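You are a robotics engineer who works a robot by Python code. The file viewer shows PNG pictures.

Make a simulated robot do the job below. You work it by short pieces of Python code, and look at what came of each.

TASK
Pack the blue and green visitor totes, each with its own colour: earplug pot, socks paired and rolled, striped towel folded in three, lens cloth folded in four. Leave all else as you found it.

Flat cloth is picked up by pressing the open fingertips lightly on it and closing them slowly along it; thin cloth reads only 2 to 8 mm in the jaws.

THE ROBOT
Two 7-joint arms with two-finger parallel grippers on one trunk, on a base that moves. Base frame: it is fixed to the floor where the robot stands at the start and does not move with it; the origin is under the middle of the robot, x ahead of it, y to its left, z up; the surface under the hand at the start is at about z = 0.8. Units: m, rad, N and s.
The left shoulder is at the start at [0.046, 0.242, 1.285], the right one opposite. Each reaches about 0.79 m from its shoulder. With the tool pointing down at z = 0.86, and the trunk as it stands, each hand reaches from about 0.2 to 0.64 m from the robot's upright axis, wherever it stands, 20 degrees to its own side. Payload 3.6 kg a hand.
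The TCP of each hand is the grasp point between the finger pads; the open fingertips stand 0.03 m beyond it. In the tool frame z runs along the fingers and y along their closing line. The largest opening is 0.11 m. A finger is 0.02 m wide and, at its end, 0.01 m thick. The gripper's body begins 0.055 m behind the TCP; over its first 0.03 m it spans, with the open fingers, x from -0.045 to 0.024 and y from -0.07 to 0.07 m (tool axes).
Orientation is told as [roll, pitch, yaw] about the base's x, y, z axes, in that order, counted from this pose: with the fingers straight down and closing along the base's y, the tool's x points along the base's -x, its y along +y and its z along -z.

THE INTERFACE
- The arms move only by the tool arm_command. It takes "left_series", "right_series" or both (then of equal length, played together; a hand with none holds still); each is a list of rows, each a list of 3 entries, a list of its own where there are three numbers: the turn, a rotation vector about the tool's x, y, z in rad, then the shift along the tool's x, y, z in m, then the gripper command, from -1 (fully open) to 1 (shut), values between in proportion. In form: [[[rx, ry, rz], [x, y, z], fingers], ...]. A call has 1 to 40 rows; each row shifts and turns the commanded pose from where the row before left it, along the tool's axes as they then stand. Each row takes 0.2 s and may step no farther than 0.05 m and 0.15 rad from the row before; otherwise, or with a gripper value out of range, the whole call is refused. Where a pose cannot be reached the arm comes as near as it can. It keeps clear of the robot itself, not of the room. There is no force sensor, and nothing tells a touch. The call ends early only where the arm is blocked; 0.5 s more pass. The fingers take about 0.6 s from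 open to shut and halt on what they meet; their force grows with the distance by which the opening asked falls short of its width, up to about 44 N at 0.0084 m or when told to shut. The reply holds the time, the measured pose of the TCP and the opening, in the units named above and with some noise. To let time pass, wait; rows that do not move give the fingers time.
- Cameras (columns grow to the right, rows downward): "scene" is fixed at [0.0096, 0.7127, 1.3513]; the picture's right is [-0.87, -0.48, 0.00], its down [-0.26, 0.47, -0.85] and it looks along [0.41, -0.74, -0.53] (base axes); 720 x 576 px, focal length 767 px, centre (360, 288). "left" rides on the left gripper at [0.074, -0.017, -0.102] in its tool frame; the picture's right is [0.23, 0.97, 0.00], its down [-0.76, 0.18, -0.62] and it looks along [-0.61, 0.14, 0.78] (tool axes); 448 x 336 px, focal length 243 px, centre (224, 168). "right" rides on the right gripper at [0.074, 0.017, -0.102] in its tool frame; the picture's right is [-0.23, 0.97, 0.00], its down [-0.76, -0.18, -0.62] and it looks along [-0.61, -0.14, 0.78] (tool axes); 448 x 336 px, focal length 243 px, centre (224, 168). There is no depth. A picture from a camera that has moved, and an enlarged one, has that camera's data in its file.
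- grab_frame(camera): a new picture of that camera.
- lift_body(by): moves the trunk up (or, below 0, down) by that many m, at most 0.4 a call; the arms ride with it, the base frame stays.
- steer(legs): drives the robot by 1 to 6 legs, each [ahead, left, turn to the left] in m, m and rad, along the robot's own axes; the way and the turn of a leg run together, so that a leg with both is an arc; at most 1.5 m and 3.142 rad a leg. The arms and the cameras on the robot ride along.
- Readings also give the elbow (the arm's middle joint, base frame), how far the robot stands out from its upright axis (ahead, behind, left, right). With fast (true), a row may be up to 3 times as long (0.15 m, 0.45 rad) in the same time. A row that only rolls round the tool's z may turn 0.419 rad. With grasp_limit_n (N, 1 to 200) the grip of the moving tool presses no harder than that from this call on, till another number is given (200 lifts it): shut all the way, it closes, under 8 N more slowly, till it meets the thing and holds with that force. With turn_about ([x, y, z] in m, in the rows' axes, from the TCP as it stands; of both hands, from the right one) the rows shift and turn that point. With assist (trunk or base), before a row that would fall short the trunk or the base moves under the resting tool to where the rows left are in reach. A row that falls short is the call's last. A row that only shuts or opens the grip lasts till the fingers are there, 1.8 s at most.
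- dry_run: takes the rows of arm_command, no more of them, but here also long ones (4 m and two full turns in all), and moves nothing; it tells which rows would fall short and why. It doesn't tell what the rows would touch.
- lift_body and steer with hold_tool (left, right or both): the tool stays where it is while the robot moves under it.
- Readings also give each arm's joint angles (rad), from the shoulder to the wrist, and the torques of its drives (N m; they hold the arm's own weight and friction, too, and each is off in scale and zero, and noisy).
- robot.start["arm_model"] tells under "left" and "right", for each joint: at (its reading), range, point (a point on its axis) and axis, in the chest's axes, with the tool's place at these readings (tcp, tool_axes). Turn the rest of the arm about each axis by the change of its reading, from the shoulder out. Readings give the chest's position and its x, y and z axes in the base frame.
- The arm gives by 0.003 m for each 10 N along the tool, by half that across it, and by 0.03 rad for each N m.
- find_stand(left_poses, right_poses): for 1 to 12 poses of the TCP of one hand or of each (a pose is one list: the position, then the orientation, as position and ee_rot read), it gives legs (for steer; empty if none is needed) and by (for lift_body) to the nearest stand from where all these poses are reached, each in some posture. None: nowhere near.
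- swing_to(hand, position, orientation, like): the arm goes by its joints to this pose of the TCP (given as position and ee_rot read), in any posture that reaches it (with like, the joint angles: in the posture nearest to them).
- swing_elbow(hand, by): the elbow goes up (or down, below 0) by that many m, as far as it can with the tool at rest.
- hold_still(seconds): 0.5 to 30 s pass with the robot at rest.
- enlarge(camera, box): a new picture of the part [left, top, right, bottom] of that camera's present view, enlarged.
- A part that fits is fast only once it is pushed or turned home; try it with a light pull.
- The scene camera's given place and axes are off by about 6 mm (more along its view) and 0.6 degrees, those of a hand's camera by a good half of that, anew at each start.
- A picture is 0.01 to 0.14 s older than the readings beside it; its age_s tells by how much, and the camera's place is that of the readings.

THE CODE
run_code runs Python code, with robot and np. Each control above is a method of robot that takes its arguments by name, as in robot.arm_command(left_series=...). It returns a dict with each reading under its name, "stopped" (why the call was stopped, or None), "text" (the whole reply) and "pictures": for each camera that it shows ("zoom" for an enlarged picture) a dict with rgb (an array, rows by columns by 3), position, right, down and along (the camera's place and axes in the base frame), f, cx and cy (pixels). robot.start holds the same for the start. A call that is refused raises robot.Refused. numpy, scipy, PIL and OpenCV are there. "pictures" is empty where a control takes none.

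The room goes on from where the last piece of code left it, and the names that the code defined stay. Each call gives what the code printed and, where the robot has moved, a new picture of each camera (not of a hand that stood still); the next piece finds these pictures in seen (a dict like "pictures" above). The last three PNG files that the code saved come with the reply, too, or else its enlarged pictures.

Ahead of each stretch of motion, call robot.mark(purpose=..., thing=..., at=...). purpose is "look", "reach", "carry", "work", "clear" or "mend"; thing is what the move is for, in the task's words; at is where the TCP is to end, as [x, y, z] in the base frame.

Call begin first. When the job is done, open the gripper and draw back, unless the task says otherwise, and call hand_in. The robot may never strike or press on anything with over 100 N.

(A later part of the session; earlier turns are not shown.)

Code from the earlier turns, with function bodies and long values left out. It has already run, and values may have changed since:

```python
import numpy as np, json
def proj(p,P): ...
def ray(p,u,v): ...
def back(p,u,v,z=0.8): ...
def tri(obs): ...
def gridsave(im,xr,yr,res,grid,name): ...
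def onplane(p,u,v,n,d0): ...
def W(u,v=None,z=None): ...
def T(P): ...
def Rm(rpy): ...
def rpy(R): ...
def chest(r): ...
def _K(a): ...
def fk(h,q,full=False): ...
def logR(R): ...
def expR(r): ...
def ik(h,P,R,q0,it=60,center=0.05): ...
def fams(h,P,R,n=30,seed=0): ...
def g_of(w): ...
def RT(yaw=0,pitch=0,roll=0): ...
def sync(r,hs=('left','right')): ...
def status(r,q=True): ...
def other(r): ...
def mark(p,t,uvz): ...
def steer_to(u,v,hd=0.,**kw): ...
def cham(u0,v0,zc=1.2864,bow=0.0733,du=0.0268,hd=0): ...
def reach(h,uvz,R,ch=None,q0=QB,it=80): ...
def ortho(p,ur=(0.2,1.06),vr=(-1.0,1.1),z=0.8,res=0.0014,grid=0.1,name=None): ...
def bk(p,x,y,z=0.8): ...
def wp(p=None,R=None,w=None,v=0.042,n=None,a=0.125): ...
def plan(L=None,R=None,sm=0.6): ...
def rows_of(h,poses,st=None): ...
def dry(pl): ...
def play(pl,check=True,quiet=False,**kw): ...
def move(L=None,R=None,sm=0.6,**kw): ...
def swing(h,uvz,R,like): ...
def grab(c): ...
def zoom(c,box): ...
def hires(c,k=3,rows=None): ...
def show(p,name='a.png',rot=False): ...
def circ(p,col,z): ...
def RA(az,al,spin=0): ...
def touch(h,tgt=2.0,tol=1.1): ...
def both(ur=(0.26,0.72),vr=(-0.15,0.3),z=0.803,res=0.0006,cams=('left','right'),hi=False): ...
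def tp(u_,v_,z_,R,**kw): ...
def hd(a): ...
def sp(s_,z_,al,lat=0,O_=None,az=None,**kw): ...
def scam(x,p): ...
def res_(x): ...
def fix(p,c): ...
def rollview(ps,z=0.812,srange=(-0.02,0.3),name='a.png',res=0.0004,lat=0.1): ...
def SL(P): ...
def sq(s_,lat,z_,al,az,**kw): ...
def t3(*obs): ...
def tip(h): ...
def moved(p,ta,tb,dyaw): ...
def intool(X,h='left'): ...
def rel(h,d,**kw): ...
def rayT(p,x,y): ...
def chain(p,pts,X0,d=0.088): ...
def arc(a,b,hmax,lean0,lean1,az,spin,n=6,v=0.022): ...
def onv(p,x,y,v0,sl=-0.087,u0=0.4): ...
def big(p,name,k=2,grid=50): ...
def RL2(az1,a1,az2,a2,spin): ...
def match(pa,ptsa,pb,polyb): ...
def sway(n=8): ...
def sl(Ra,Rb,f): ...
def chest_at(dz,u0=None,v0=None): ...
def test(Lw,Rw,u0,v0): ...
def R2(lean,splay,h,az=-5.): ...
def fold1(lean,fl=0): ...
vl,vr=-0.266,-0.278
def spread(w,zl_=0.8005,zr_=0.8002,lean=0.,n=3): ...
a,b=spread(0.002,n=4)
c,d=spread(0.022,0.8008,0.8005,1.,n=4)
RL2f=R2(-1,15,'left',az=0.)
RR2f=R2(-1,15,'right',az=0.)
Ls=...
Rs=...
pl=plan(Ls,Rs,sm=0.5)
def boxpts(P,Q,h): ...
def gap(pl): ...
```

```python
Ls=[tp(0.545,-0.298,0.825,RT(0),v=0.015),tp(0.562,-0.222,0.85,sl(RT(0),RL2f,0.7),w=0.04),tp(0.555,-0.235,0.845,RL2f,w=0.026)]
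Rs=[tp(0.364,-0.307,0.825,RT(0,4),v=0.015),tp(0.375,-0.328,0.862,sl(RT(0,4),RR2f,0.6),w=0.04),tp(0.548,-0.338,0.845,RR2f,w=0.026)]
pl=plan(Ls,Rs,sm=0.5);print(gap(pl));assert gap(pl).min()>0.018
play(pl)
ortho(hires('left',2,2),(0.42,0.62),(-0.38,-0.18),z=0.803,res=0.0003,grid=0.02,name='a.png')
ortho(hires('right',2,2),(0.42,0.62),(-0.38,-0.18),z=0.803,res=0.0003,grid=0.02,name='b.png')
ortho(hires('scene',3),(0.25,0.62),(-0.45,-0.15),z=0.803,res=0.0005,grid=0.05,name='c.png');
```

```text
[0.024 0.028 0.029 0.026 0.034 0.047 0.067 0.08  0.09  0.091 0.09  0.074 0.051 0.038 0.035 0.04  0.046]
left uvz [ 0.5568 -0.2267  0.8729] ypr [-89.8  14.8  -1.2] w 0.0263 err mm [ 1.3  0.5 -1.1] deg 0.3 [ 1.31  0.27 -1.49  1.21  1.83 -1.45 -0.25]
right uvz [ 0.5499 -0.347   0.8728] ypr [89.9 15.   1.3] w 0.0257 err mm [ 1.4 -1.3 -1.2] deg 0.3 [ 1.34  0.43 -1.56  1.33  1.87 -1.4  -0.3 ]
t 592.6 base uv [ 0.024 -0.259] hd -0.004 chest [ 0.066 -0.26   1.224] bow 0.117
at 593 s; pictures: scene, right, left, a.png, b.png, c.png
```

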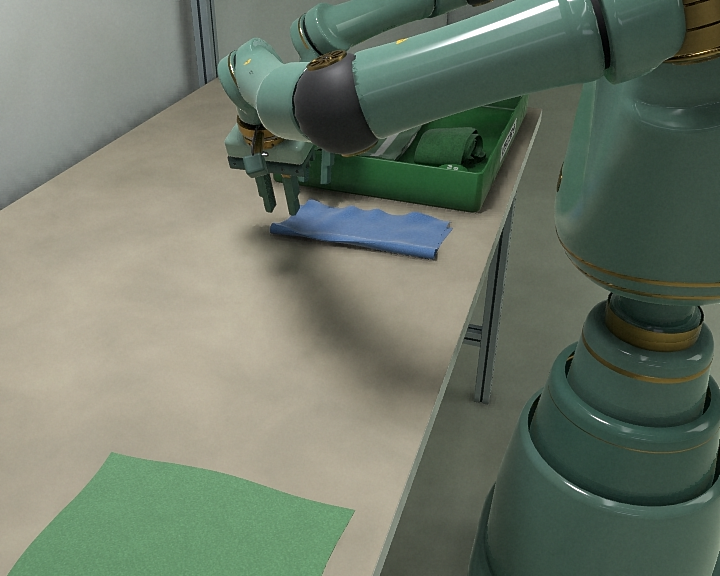

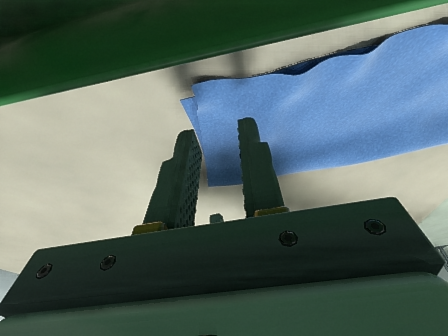

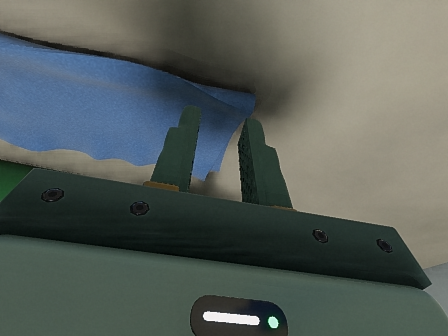

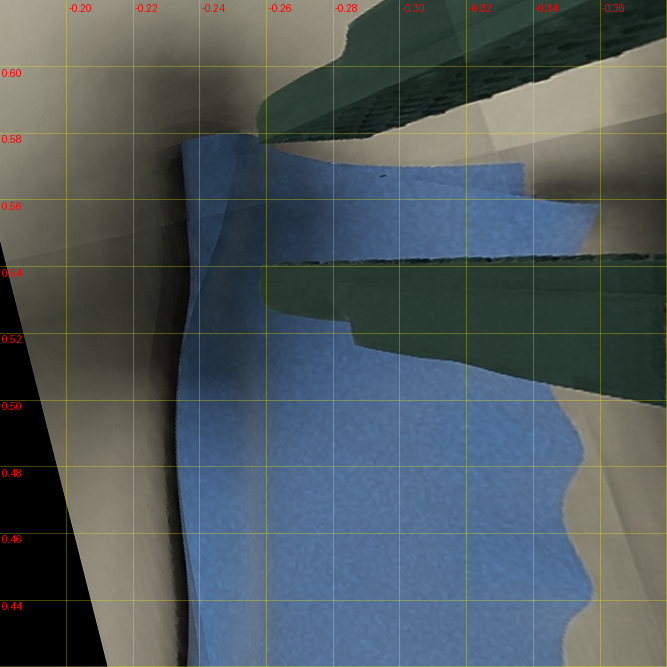

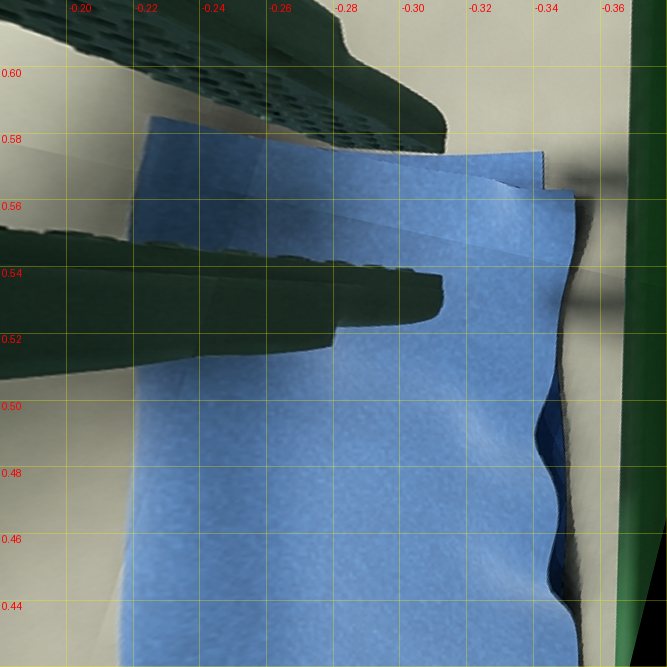

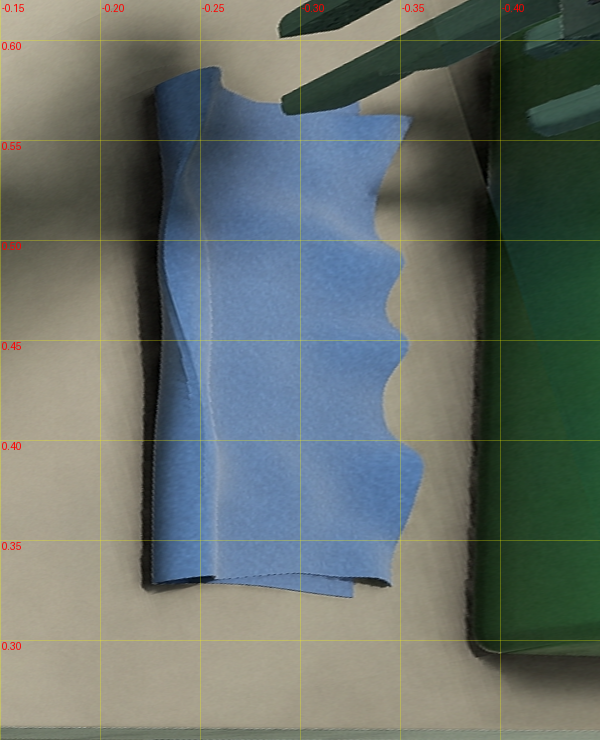

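```python
RL2f=R2(-1.5,15,'left',az=0.);RR2f=R2(-1.5,15,'right',az=0.)
gl=np.array([0.5635,-0.2475,0]);gr=np.array([0.5605,-0.3285,0])
Ls=[tp(gl[0],gl[1],0.825,RL2f,w=0.031,v=0.015),tp(gl[0],gl[1],0.8008,RL2f,v=0.009)]
Rs=[tp(gr[0],gr[1],0.825,RR2f,w=0.031,v=0.015),tp(gr[0],gr[1],0.8008,RR2f,v=0.009)]
pl=plan(Ls,Rs,sm=0.3);print(gap(pl))
mark('reach','blue lens cloth',(0.564,-0.24,0.83))
play(pl)
show(zoom('left',(140,50,320,185)),'a.png');show(zoom('right',(130,50,310,185)),'b.png');show(zoom('scene',(200,100,410,268)),'c.png')
```

```text
[0.036 0.024 0.023 0.023 0.023]
left uvz [ 0.565  -0.2395  0.8313] ypr [-89.6  15.1  -1.9] w 0.0312 err mm [0.7 0.2 1.5] deg 0.4 [ 1.24  0.16 -1.48  0.99  1.79 -1.39 -0.38]
right uvz [ 0.5618 -0.3367  0.8314] ypr [89.9 15.   1.6] w 0.0307 err mm [ 0.5 -0.5  1.6] deg 0.1 [ 1.26  0.32 -1.54  1.13  1.84 -1.35 -0.42]
t 594.1 base uv [ 0.024 -0.259] hd -0.004 chest [ 0.064 -0.26   1.224] bow 0.116
at 594 s; pictures: scene, right, left, a.png, b.png, c.png
```

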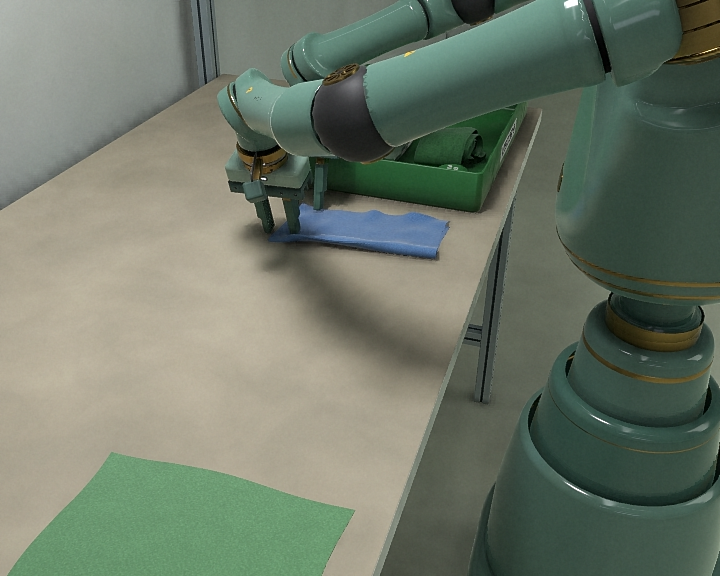

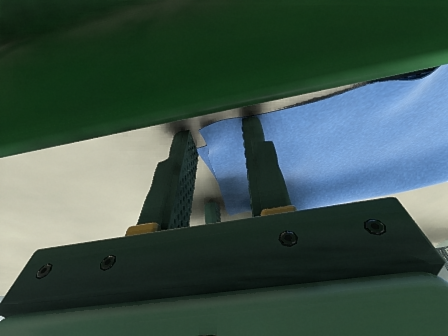

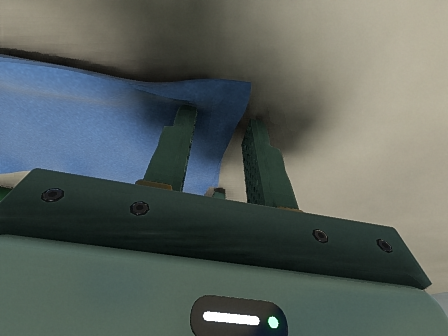

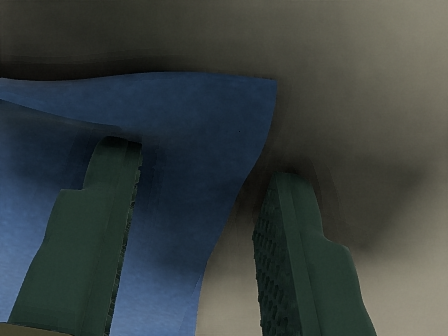

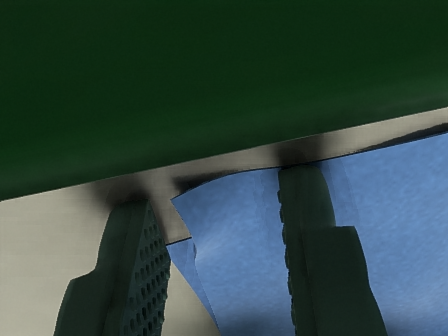

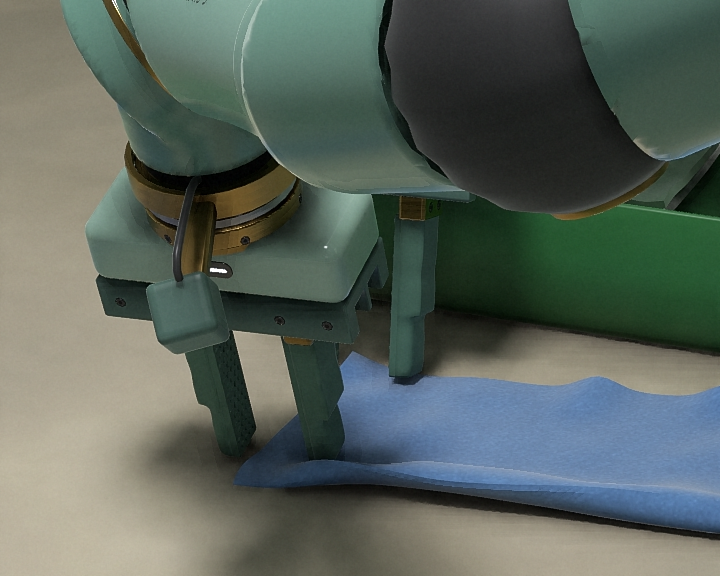

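```python
ortho(hires('left',2,2),(0.48,0.62),(-0.36,-0.20),z=0.802,res=0.0002,grid=0.01,name='a.png')
ortho(hires('right',2,2),(0.48,0.62),(-0.36,-0.20),z=0.802,res=0.0002,grid=0.01,name='b.png');
```

```text
at 594 s; pictures: a.png, b.png
```

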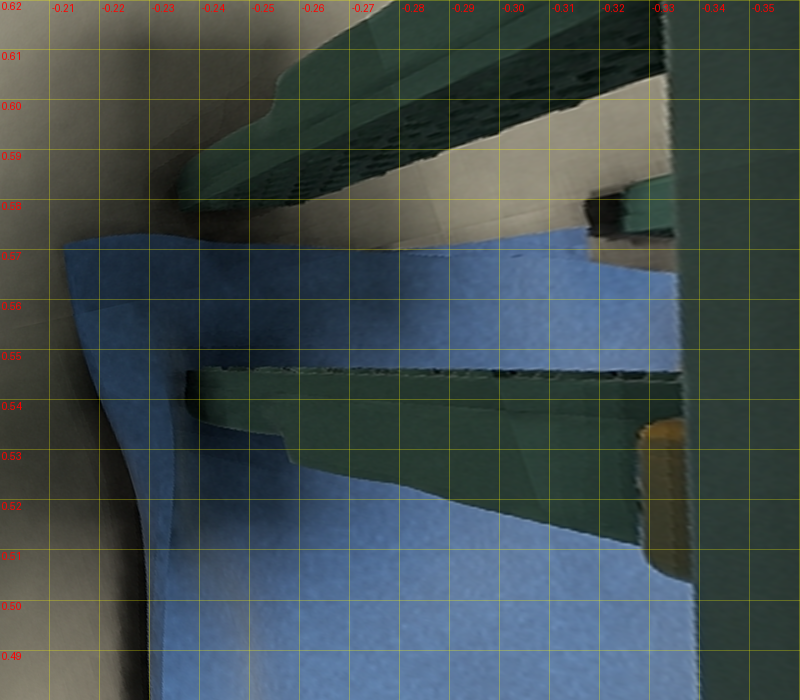

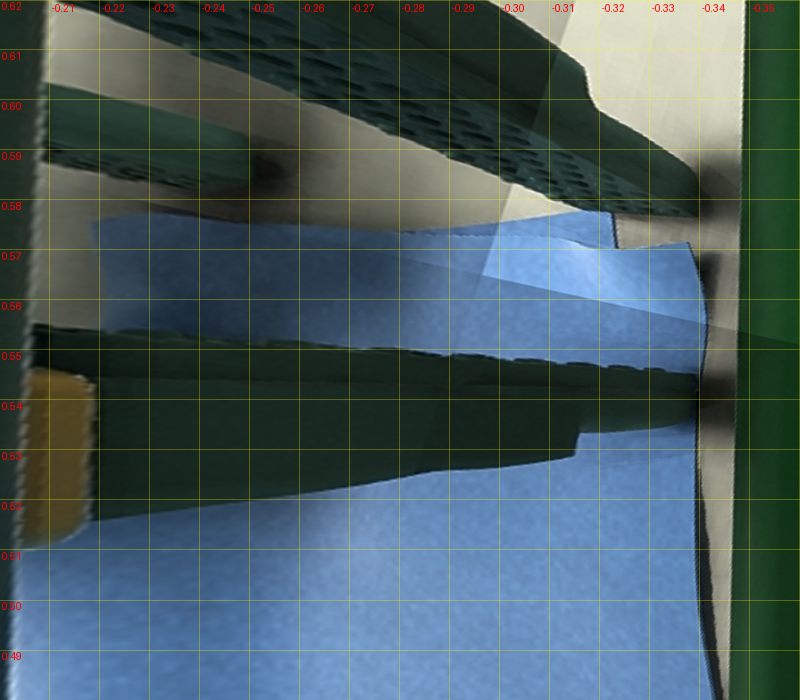

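```python
g0l,g0r=gl.copy(),gr.copy()
gl=np.array([0.5605,-0.2325,0]);gr=np.array([0.5645,-0.3085,0])
Ls=[tp(g0l[0],g0l[1],0.815,RL2f,n=1),tp(gl[0],gl[1],0.816,RL2f,n=2),tp(gl[0],gl[1],0.812,RL2f,n=1),tp(gl[0],gl[1],0.8003,RL2f,n=2)]
Rs=[tp(g0r[0],g0r[1],0.815,RR2f,n=1),tp(gr[0],gr[1],0.813,RR2f,n=2),tp(gr[0],gr[1],0.8005,RR2f,n=1),tp(gr[0],gr[1],0.8003,RR2f,n=2)]
pl=plan(Ls,Rs,sm=0.2);print(gap(pl))
mark('mend','blue lens cloth',(0.561,-0.225,0.829))
play(pl)
ortho(hires('left',2,2),(0.48,0.62),(-0.35,-0.19),z=0.802,res=0.0002,grid=0.01,name='a.png')
ortho(hires('right',2,2),(0.48,0.62),(-0.35,-0.19),z=0.802,res=0.0002,grid=0.01,name='b.png');
```

```text
[0.023 0.021 0.019 0.02  0.021 0.019 0.018]
left uvz [ 0.5624 -0.2242  0.8313] ypr [-89.6  15.   -1.8] w 0.0312 err mm [1.1 0.5 2. ] deg 0.3 [ 1.23  0.21 -1.47  1.05  1.78 -1.4  -0.38]
right uvz [ 0.566  -0.317   0.8319] ypr [89.9 15.   1.7] w 0.0307 err mm [ 0.7 -0.7  2.6] deg 0.2 [ 1.27  0.26 -1.53  1.07  1.84 -1.36 -0.42]
t 595.8 base uv [ 0.024 -0.259] hd -0.004 chest [ 0.064 -0.26   1.224] bow 0.116
at 596 s; pictures: scene, right, left, a.png, b.png
```

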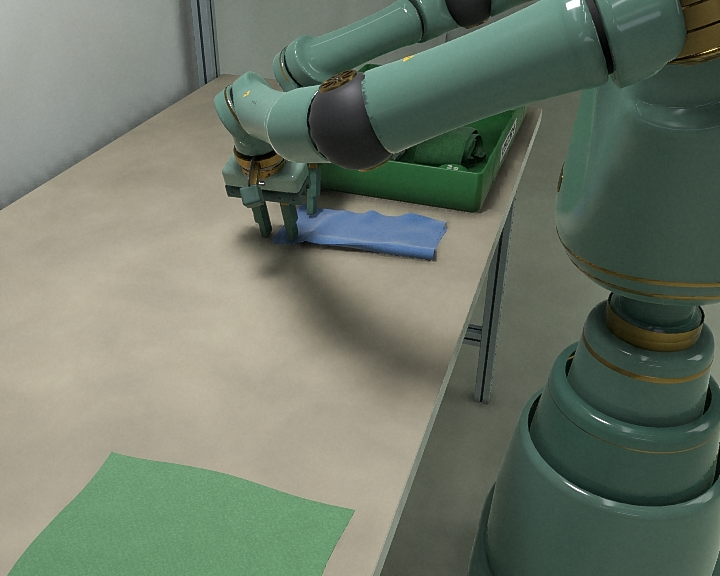

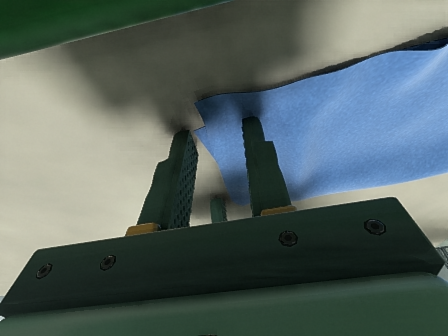

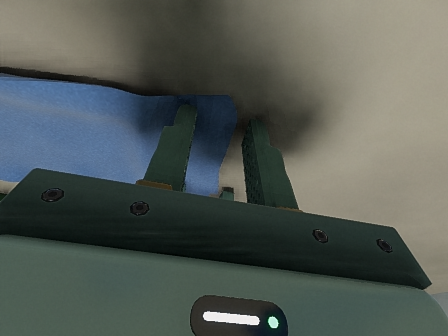

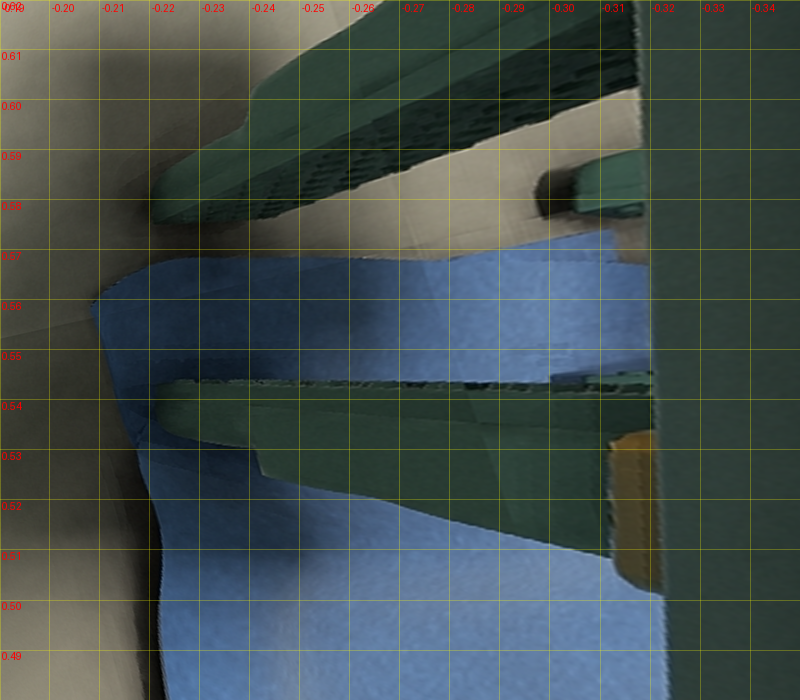

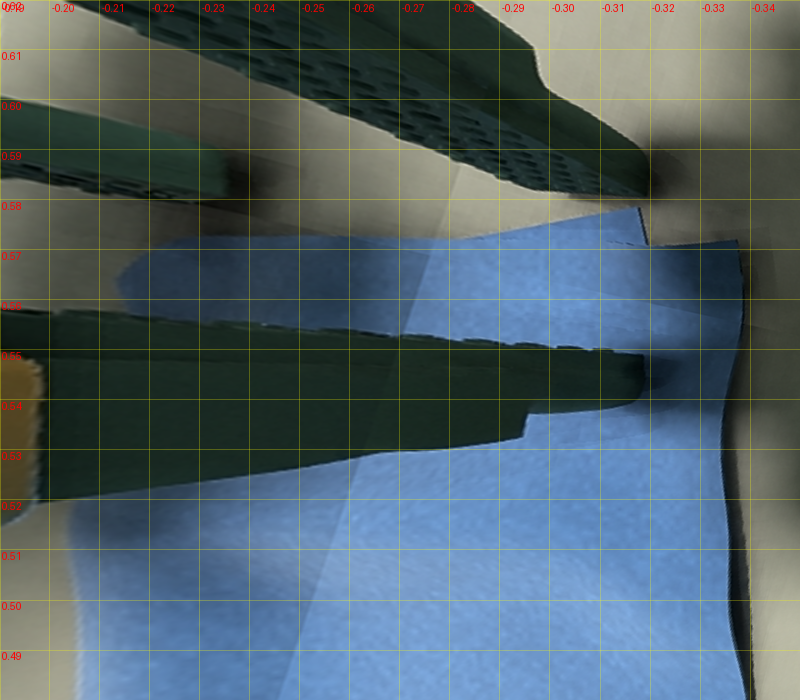

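```python
Rl0=R2(-0.5,15,'left',az=0.);Rr0=R2(-0.5,15,'right',az=0.)
mark('reach','blue lens cloth',(0.547,-0.225,0.829))
move([tp(gl[0]-0.014,gl[1],0.7998,Rl0,w=0,n=7)],[tp(gr[0]-0.014,gr[1],0.8003,Rr0,w=0,n=7)],sm=0,grasp_limit_n=25)
show(zoom('left',(160,60,300,170)),'a.png');show(zoom('right',(150,60,290,170)),'b.png');show(zoom('scene',(200,100,410,268)),'c.png')
```

```text
left uvz [ 0.5474 -0.225   0.8319] ypr [-89.8  15.3  -0.2] w 0.0018 err mm [ 0.6 -0.3  3.1] deg 0.5 [ 1.22  0.27 -1.49  1.18  1.73 -1.36 -0.3 ]
right uvz [ 0.5521 -0.3162  0.8324] ypr [89.9 15.1  0.4] w 0.0018 err mm [1.3 0.1 3.1] deg 0.1 [ 1.26  0.31 -1.55  1.19  1.78 -1.32 -0.34]
t 597.9 base uv [ 0.024 -0.259] hd -0.004 chest [ 0.064 -0.26   1.224] bow 0.116
at 598 s; pictures: scene, right, left, a.png, b.png, c.png
```

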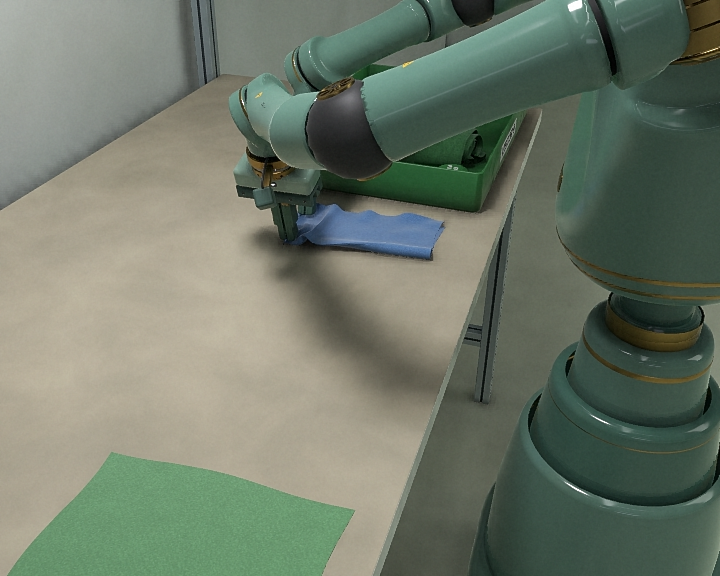

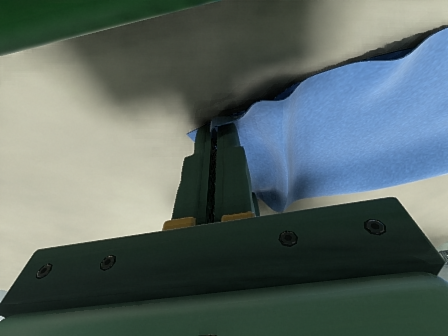

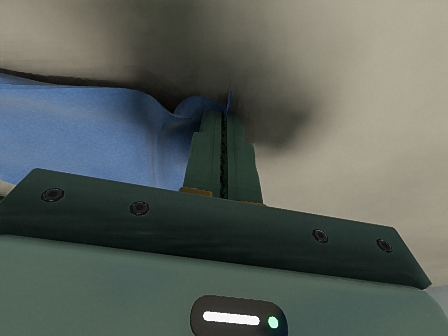

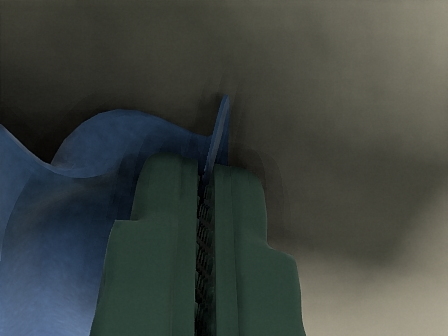

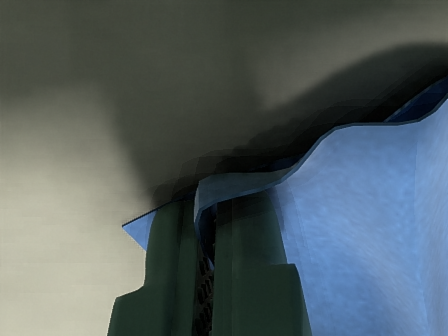

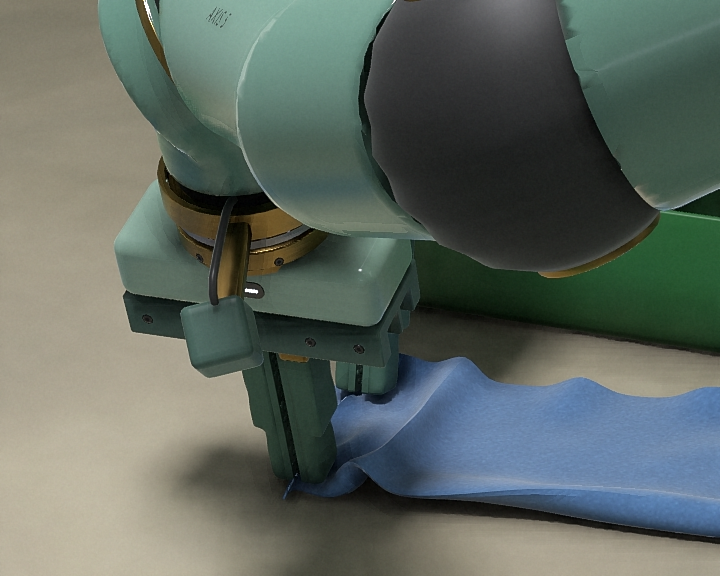

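```python
RlA=R2(0,28,'left',az=0.);RrA=R2(0,3,'right',az=0.)
tl=tip('left');tr=tip('right')
Ls=[tp(tl[0],tl[1],0.805,R2(0,18,'left',az=0.),n=2),tp(tl[0]+0.012,tl[1],0.807,RlA,n=3)]
Rs=[tp(tr[0]+0.006,tr[1],0.808,Rr0,w=0.02,n=2),tp(0.563,-0.306,0.822,RrA,w=0.032,n=3)]
pl=plan(Ls,Rs,sm=0.3);print(gap(pl))
mark('mend','blue lens cloth',(0.563,-0.308,0.852))
play(pl)
ortho(hires('right',2,2),(0.48,0.62),(-0.35,-0.19),z=0.802,res=0.0002,grid=0.01,name='b.png');show(zoom('scene',(250,150,410,278)),'c.png')
```

```text
[0.021 0.026 0.026 0.024 0.021 0.02 ]
left uvz [ 0.5584 -0.2181  0.8327] ypr [-90.1  28.   -0. ] w 0.0018 err mm [-0.1  0.3 -0.8] deg 0.1 [ 1.13  0.34 -1.35  1.16  1.8  -1.23 -0.55]
right uvz [ 0.5631 -0.3082  0.8505] ypr [89.8  2.7 -0.1] w 0.0317 err mm [ 0.1 -0.7 -1.5] deg 0.4 [ 1.36  0.18 -1.64  1.09  1.8  -1.52 -0.17]
t 600.4 base uv [ 0.024 -0.259] hd -0.004 chest [ 0.066 -0.26   1.224] bow 0.117
at 600 s; pictures: scene, right, left, b.png, c.png
```

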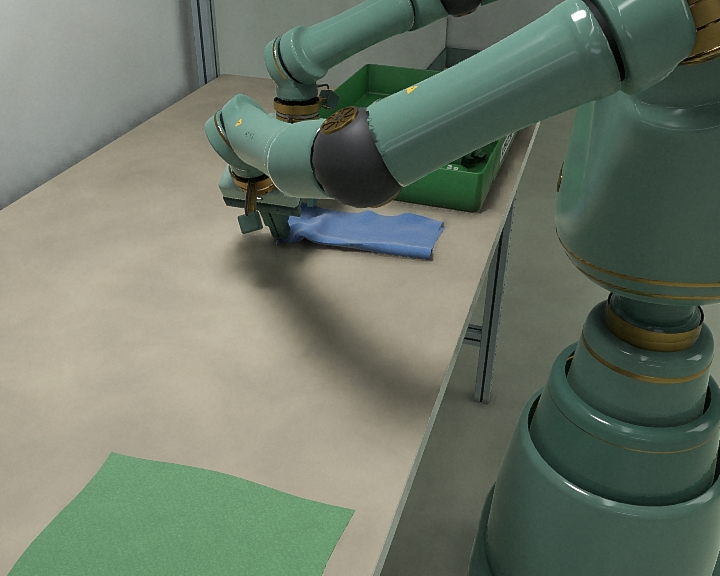

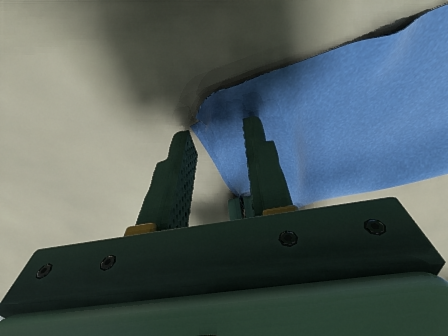

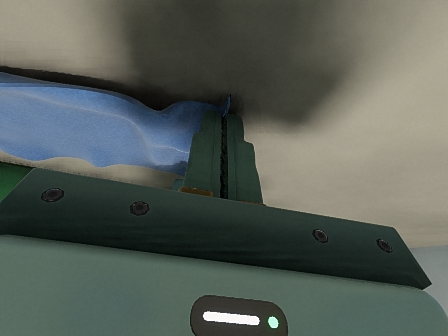

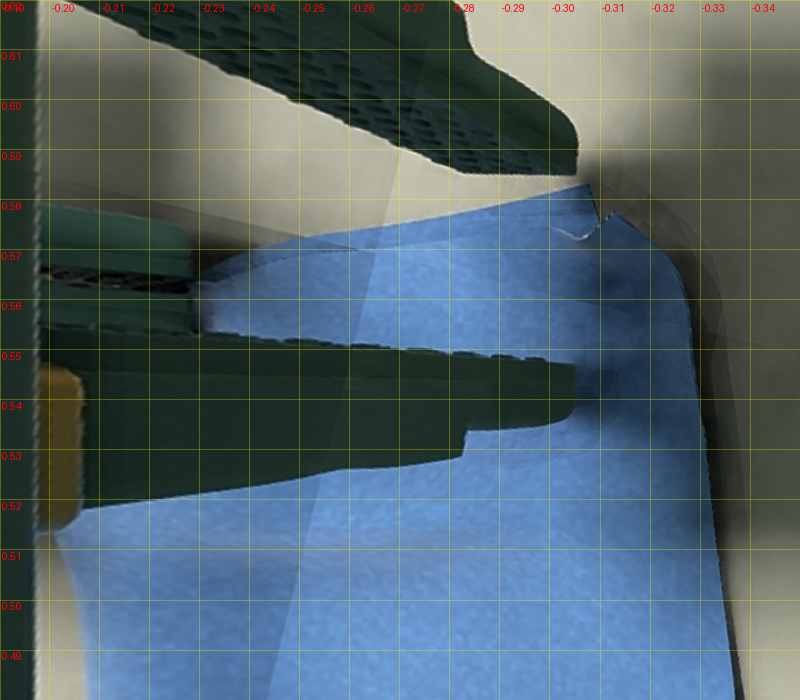

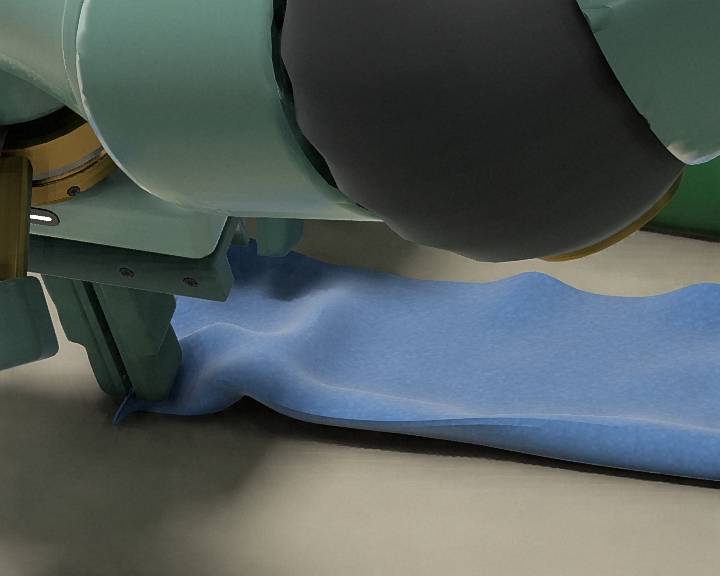

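```python
RlA=R2(0,35,'left',az=0.);RrA=R2(-0.7,2,'right',az=0.)
tl=tip('left')
gr=np.array([0.560,-0.2965,0])
Ls=[tp(tl[0],tl[1],0.808,RlA,n=2),wp(n=2)]
Rs=[tp(gr[0],gr[1],0.815,RrA,w=0.026,n=2),tp(gr[0],gr[1],0.7992,RrA,n=2)]
pl=plan(Ls,Rs,sm=0.3);print(gap(pl))
mark('mend','blue lens cloth',(0.56,-0.298,0.829))
play(pl)
show(zoom('right',(150,60,290,170)),'a.png')
move(R=[tp(gr[0],gr[1],0.7990,RrA,w=0,n=6)],sm=0,grasp_limit_n=25)
show(zoom('right',(150,60,290,170)),'b.png')
```

```text
[0.021 0.024 0.026 0.029 0.025]
left uvz [ 0.5582 -0.215   0.8319] ypr [-90.3  34.9   0.2] w 0.0018 err mm [-0.3  0.2 -0.7] deg 0.3 [ 1.08  0.37 -1.28  1.15  1.87 -1.18 -0.7 ]
right uvz [ 0.5604 -0.2983  0.8311] ypr [89.8  1.9  0.5] w 0.026 err mm [ 0.  -0.8  1.9] deg 0.3 [ 1.32  0.11 -1.64  1.    1.78 -1.51 -0.2 ]
t 601.9 base uv [ 0.024 -0.259] hd -0.004 chest [ 0.065 -0.26   1.224] bow 0.116
left uvz [ 0.5582 -0.215   0.832 ] ypr [-90.4  34.9   0.2] w 0.0018 err mm [-0.3  0.2 -0.6] deg 0.4 [ 1.08  0.37 -1.28  1.15  1.87 -1.18 -0.7 ]
right uvz [ 0.5604 -0.298   0.8311] ypr [90.2  1.9  0.4] w 0.0021 err mm [-0.  -0.5  2.1] deg 0.4 [ 1.32  0.12 -1.64  1.    1.78 -1.51 -0.2 ]
t 604.5 base uv [ 0.024 -0.259] hd -0.004 chest [ 0.065 -0.26   1.224] bow 0.116
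at 605 s; pictures: scene, right, left, a.png, b.png
```

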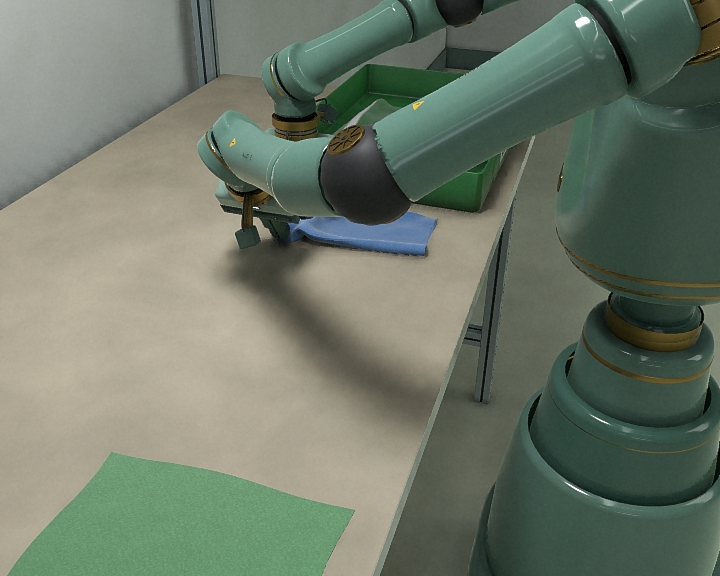

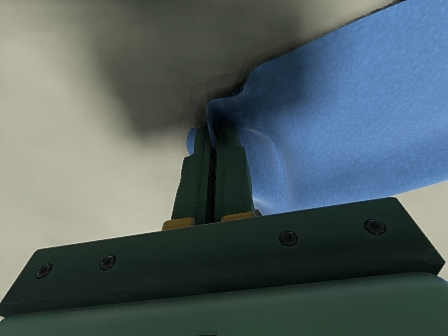

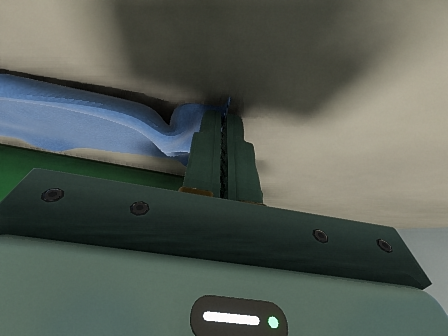

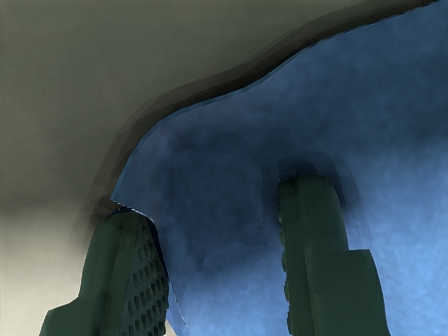

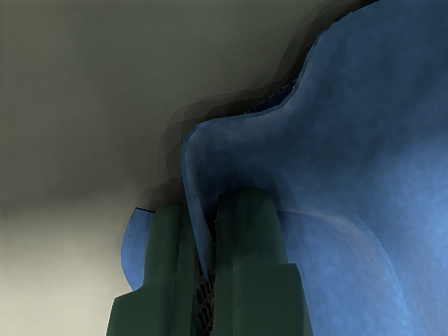

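```python
tl=tip('left');tr=tip('right');print(tl,tr)
Ls=[tp(0.557,tl[1],0.83,R2(3,30,'left',az=0.),v=0.012),tp(0.527,tl[1],0.868,R2(10,25,'left',az=0.),v=0.015)]
Rs=[tp(0.556,tr[1]-0.001,0.83,R2(3,8,'right',az=0.),v=0.012),tp(0.524,tr[1]-0.001,0.868,R2(10,13,'right',az=0.),v=0.015)]
pl=plan(Ls,Rs,sm=0.4);print(gap(pl))
mark('work','blue lens cloth',(0.522,-0.22,0.895))
play(pl)
show(zoom('left',(60,20,330,222)),'a.png');show(zoom('right',(150,20,420,222)),'b.png');show(zoom('scene',(260,140,460,300)),'c.png')
```

```text
[ 0.5585 -0.2325  0.808 ] [ 0.56   -0.2965  0.799 ]
[0.028 0.028 0.027 0.026 0.025 0.023 0.023]
left uvz [ 0.5219 -0.2198  0.8939] ypr [-92.5  24.8  10.6] w 0.0018 err mm [-0.   0.  -0.8] deg 0.2 [ 1.22  0.51 -1.45  1.64  1.52 -1.21 -0.12]
right uvz [ 0.5192 -0.3057  0.8954] ypr [ 91.2  12.7 -10. ] w 0.0021 err mm [ 0.4 -1.5 -1.4] deg 0.3 [ 1.39  0.43 -1.64  1.63  1.57 -1.34  0.07]
t 606.4 base uv [ 0.024 -0.259] hd -0.004 chest [ 0.066 -0.26   1.224] bow 0.116
at 606 s; pictures: scene, right, left, a.png, b.png, c.png
```

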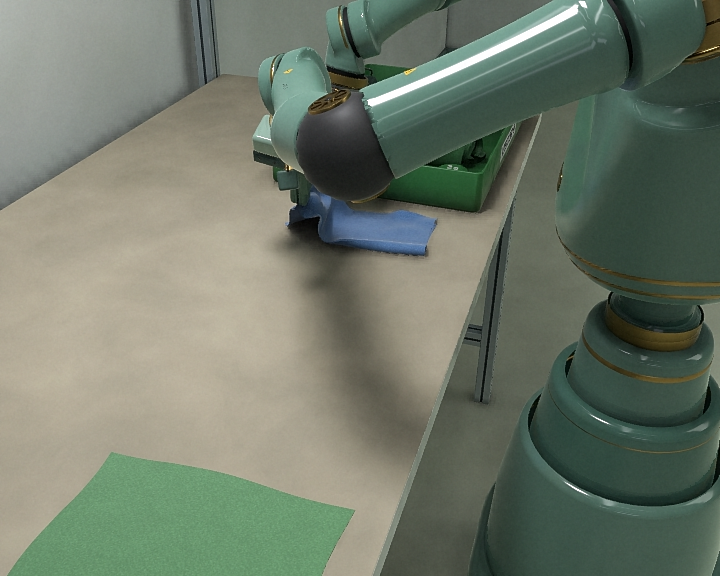

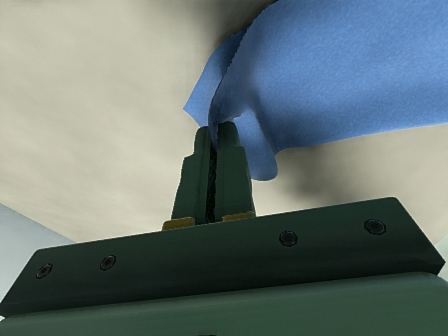

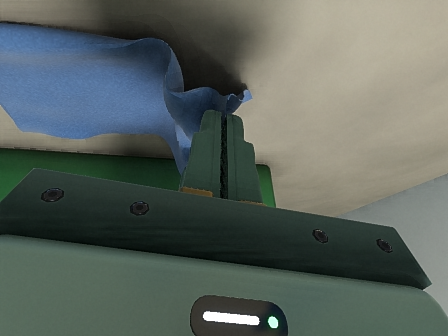

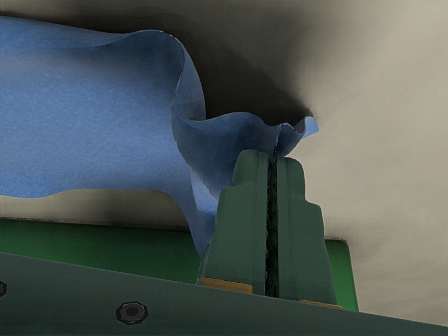

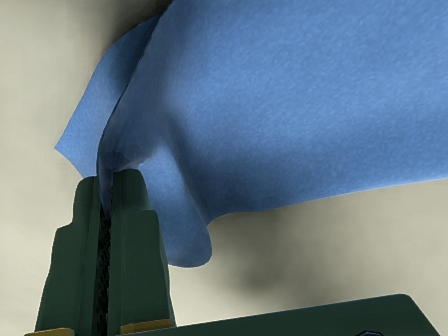

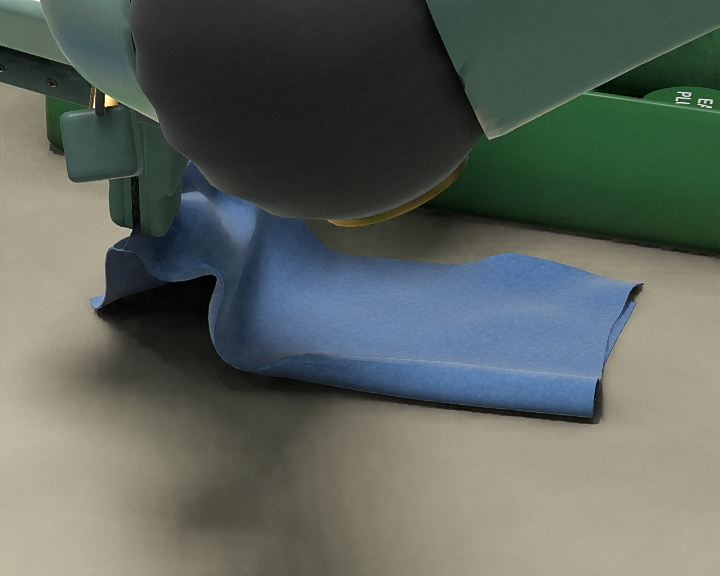

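```python
ortho(hires('scene',3),(0.28,0.62),(-0.42,-0.16),z=0.803,res=0.0005,grid=0.02,name='a.png')
ortho(hires('left',2,2),(0.28,0.62),(-0.42,-0.16),z=0.803,res=0.0005,grid=0.02,name='b.png')
ortho(hires('right',2,2),(0.28,0.62),(-0.42,-0.16),z=0.803,res=0.0005,grid=0.02,name='c.png');
```

```text
at 606 s; pictures: a.png, b.png, c.png
```

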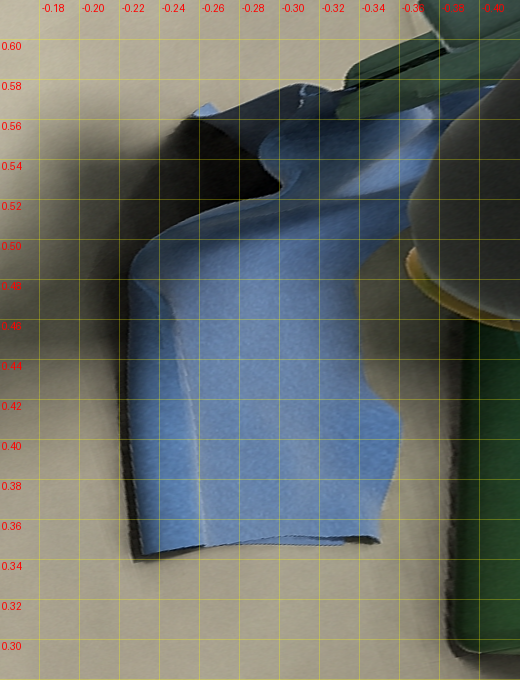

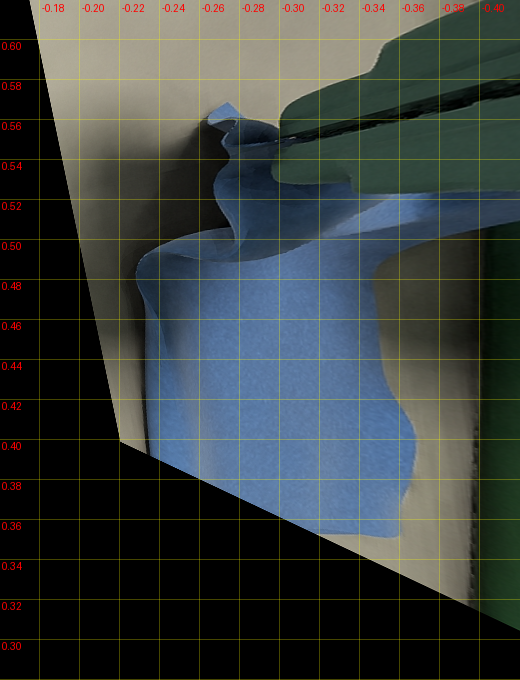

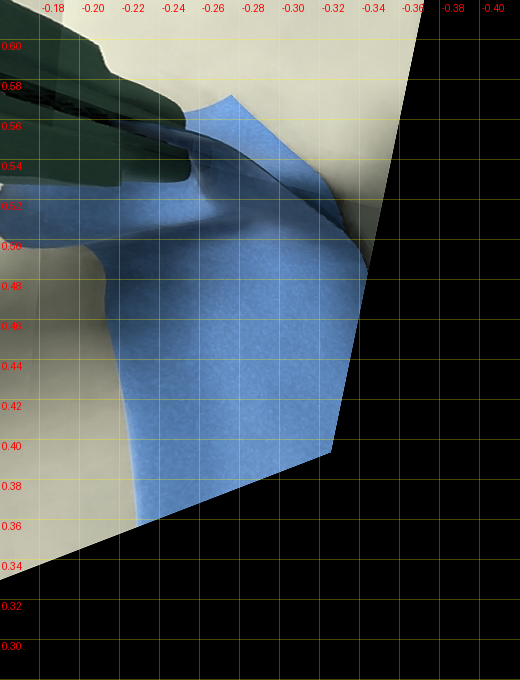

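```python
Ls=[tp(0.47,-0.240,0.885,R2(14,24,'left',az=1.),v=0.015),tp(0.41,-0.247,0.862,R2(18,23,'left',az=2.),v=0.015),tp(0.378,-0.250,0.834,R2(20,22,'left',az=2.),v=0.013),tp(0.368,-0.251,0.820,R2(20,22,'left',az=2.),v=0.01)]
Rs=[tp(0.47,-0.305,0.885,R2(14,14,'right',az=1.),v=0.015),tp(0.413,-0.312,0.862,R2(18,14,'right',az=2.),v=0.015),tp(0.383,-0.315,0.834,R2(20,14,'right',az=2.),v=0.013),tp(0.373,-0.316,0.820,R2(20,14,'right',az=2.),v=0.01)]
pl=plan(Ls,Rs,sm=0.5);print(gap(pl));print(dry(pl))
mark('work','blue lens cloth',(0.358,-0.24,0.846))
play(pl)
show(zoom('left',(130,20,400,222)),'a.png');show(zoom('right',(50,20,320,222)),'b.png');show(zoom('scene',(300,160,460,288)),'c.png')
```

```text
[0.023 0.022 0.022 0.021 0.021 0.02  0.019 0.018 0.017 0.016 0.016 0.015 0.014 0.014 0.014]
every row is in reach
left uvz [ 0.3576 -0.2406  0.8453] ypr [-92.1  21.7  21. ] w 0.0016 err mm [ 0.  -0.2 -0.8] deg 0.2 [ 0.96  0.54 -1.64  2.16  0.82 -1.46  0.61]
right uvz [ 0.3629 -0.3246  0.8453] ypr [ 94.6  13.5 -20.3] w 0.0021 err mm [-0.2 -1.1 -2. ] deg 0.3 [ 1.16  0.6  -1.81  2.2   0.92 -1.47  0.62]
t 609.9 base uv [ 0.024 -0.259] hd -0.004 chest [ 0.065 -0.26   1.224] bow 0.116
at 610 s; pictures: scene, right, left, a.png, b.png, c.png
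```

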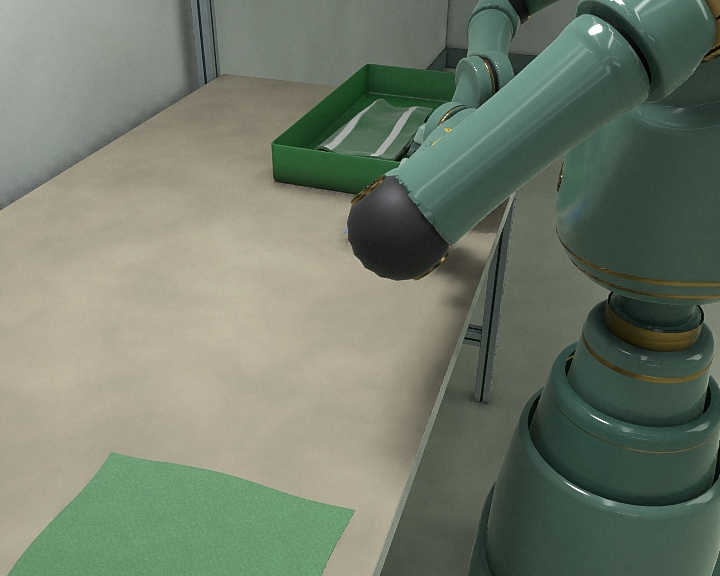

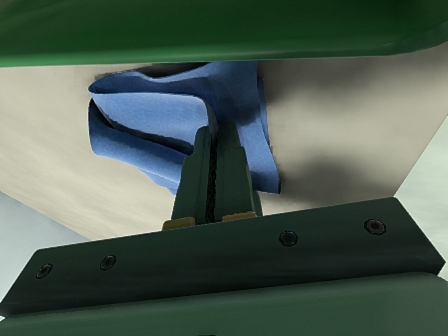

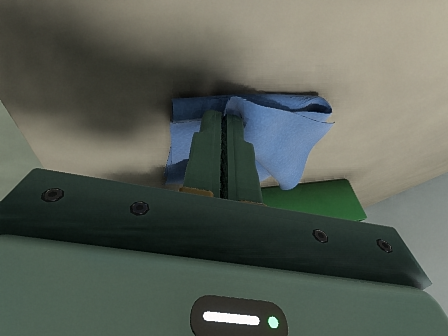

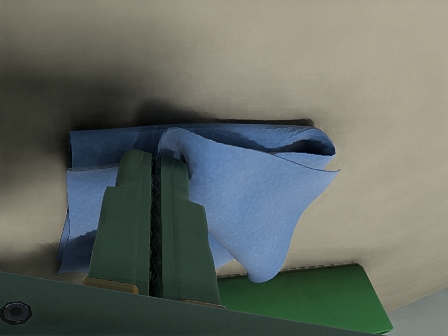

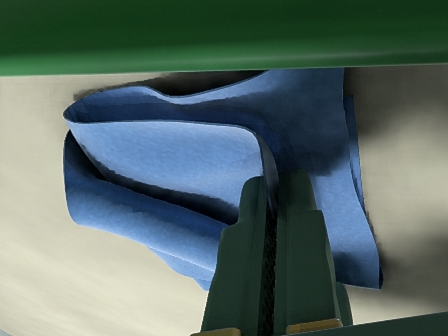

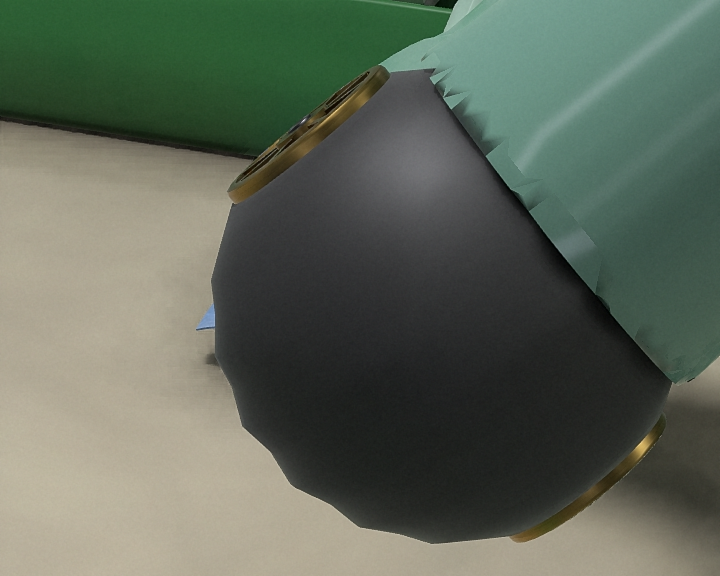

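```python
pl_=hires('left',3,2);pr_=hires('right',3,2)
ortho(pl_,(0.30,0.54),(-0.40,-0.18),z=0.812,res=0.0003,grid=0.02,name='a.png')
ortho(pr_,(0.30,0.54),(-0.40,-0.18),z=0.812,res=0.0003,grid=0.02,name='b.png')
zl=zoom('left',(130,20,400,222));zs=zoom('scene',(300,160,460,288))
print('tip',t3((zl,340,171),(zs,196,329)))
zr=zoom('right',(50,20,320,222))
print(T(zl['position']),T(zr['position']))
```

```text
tip (array([ 0.4721, -0.2569,  0.8081]), [[-1.1, -5.2], [-0.4, -8.1]])
[ 0.3089 -0.1373  0.9032] [ 0.3168 -0.4223  0.9116]
at 610 s; pictures: a.png, b.png
```

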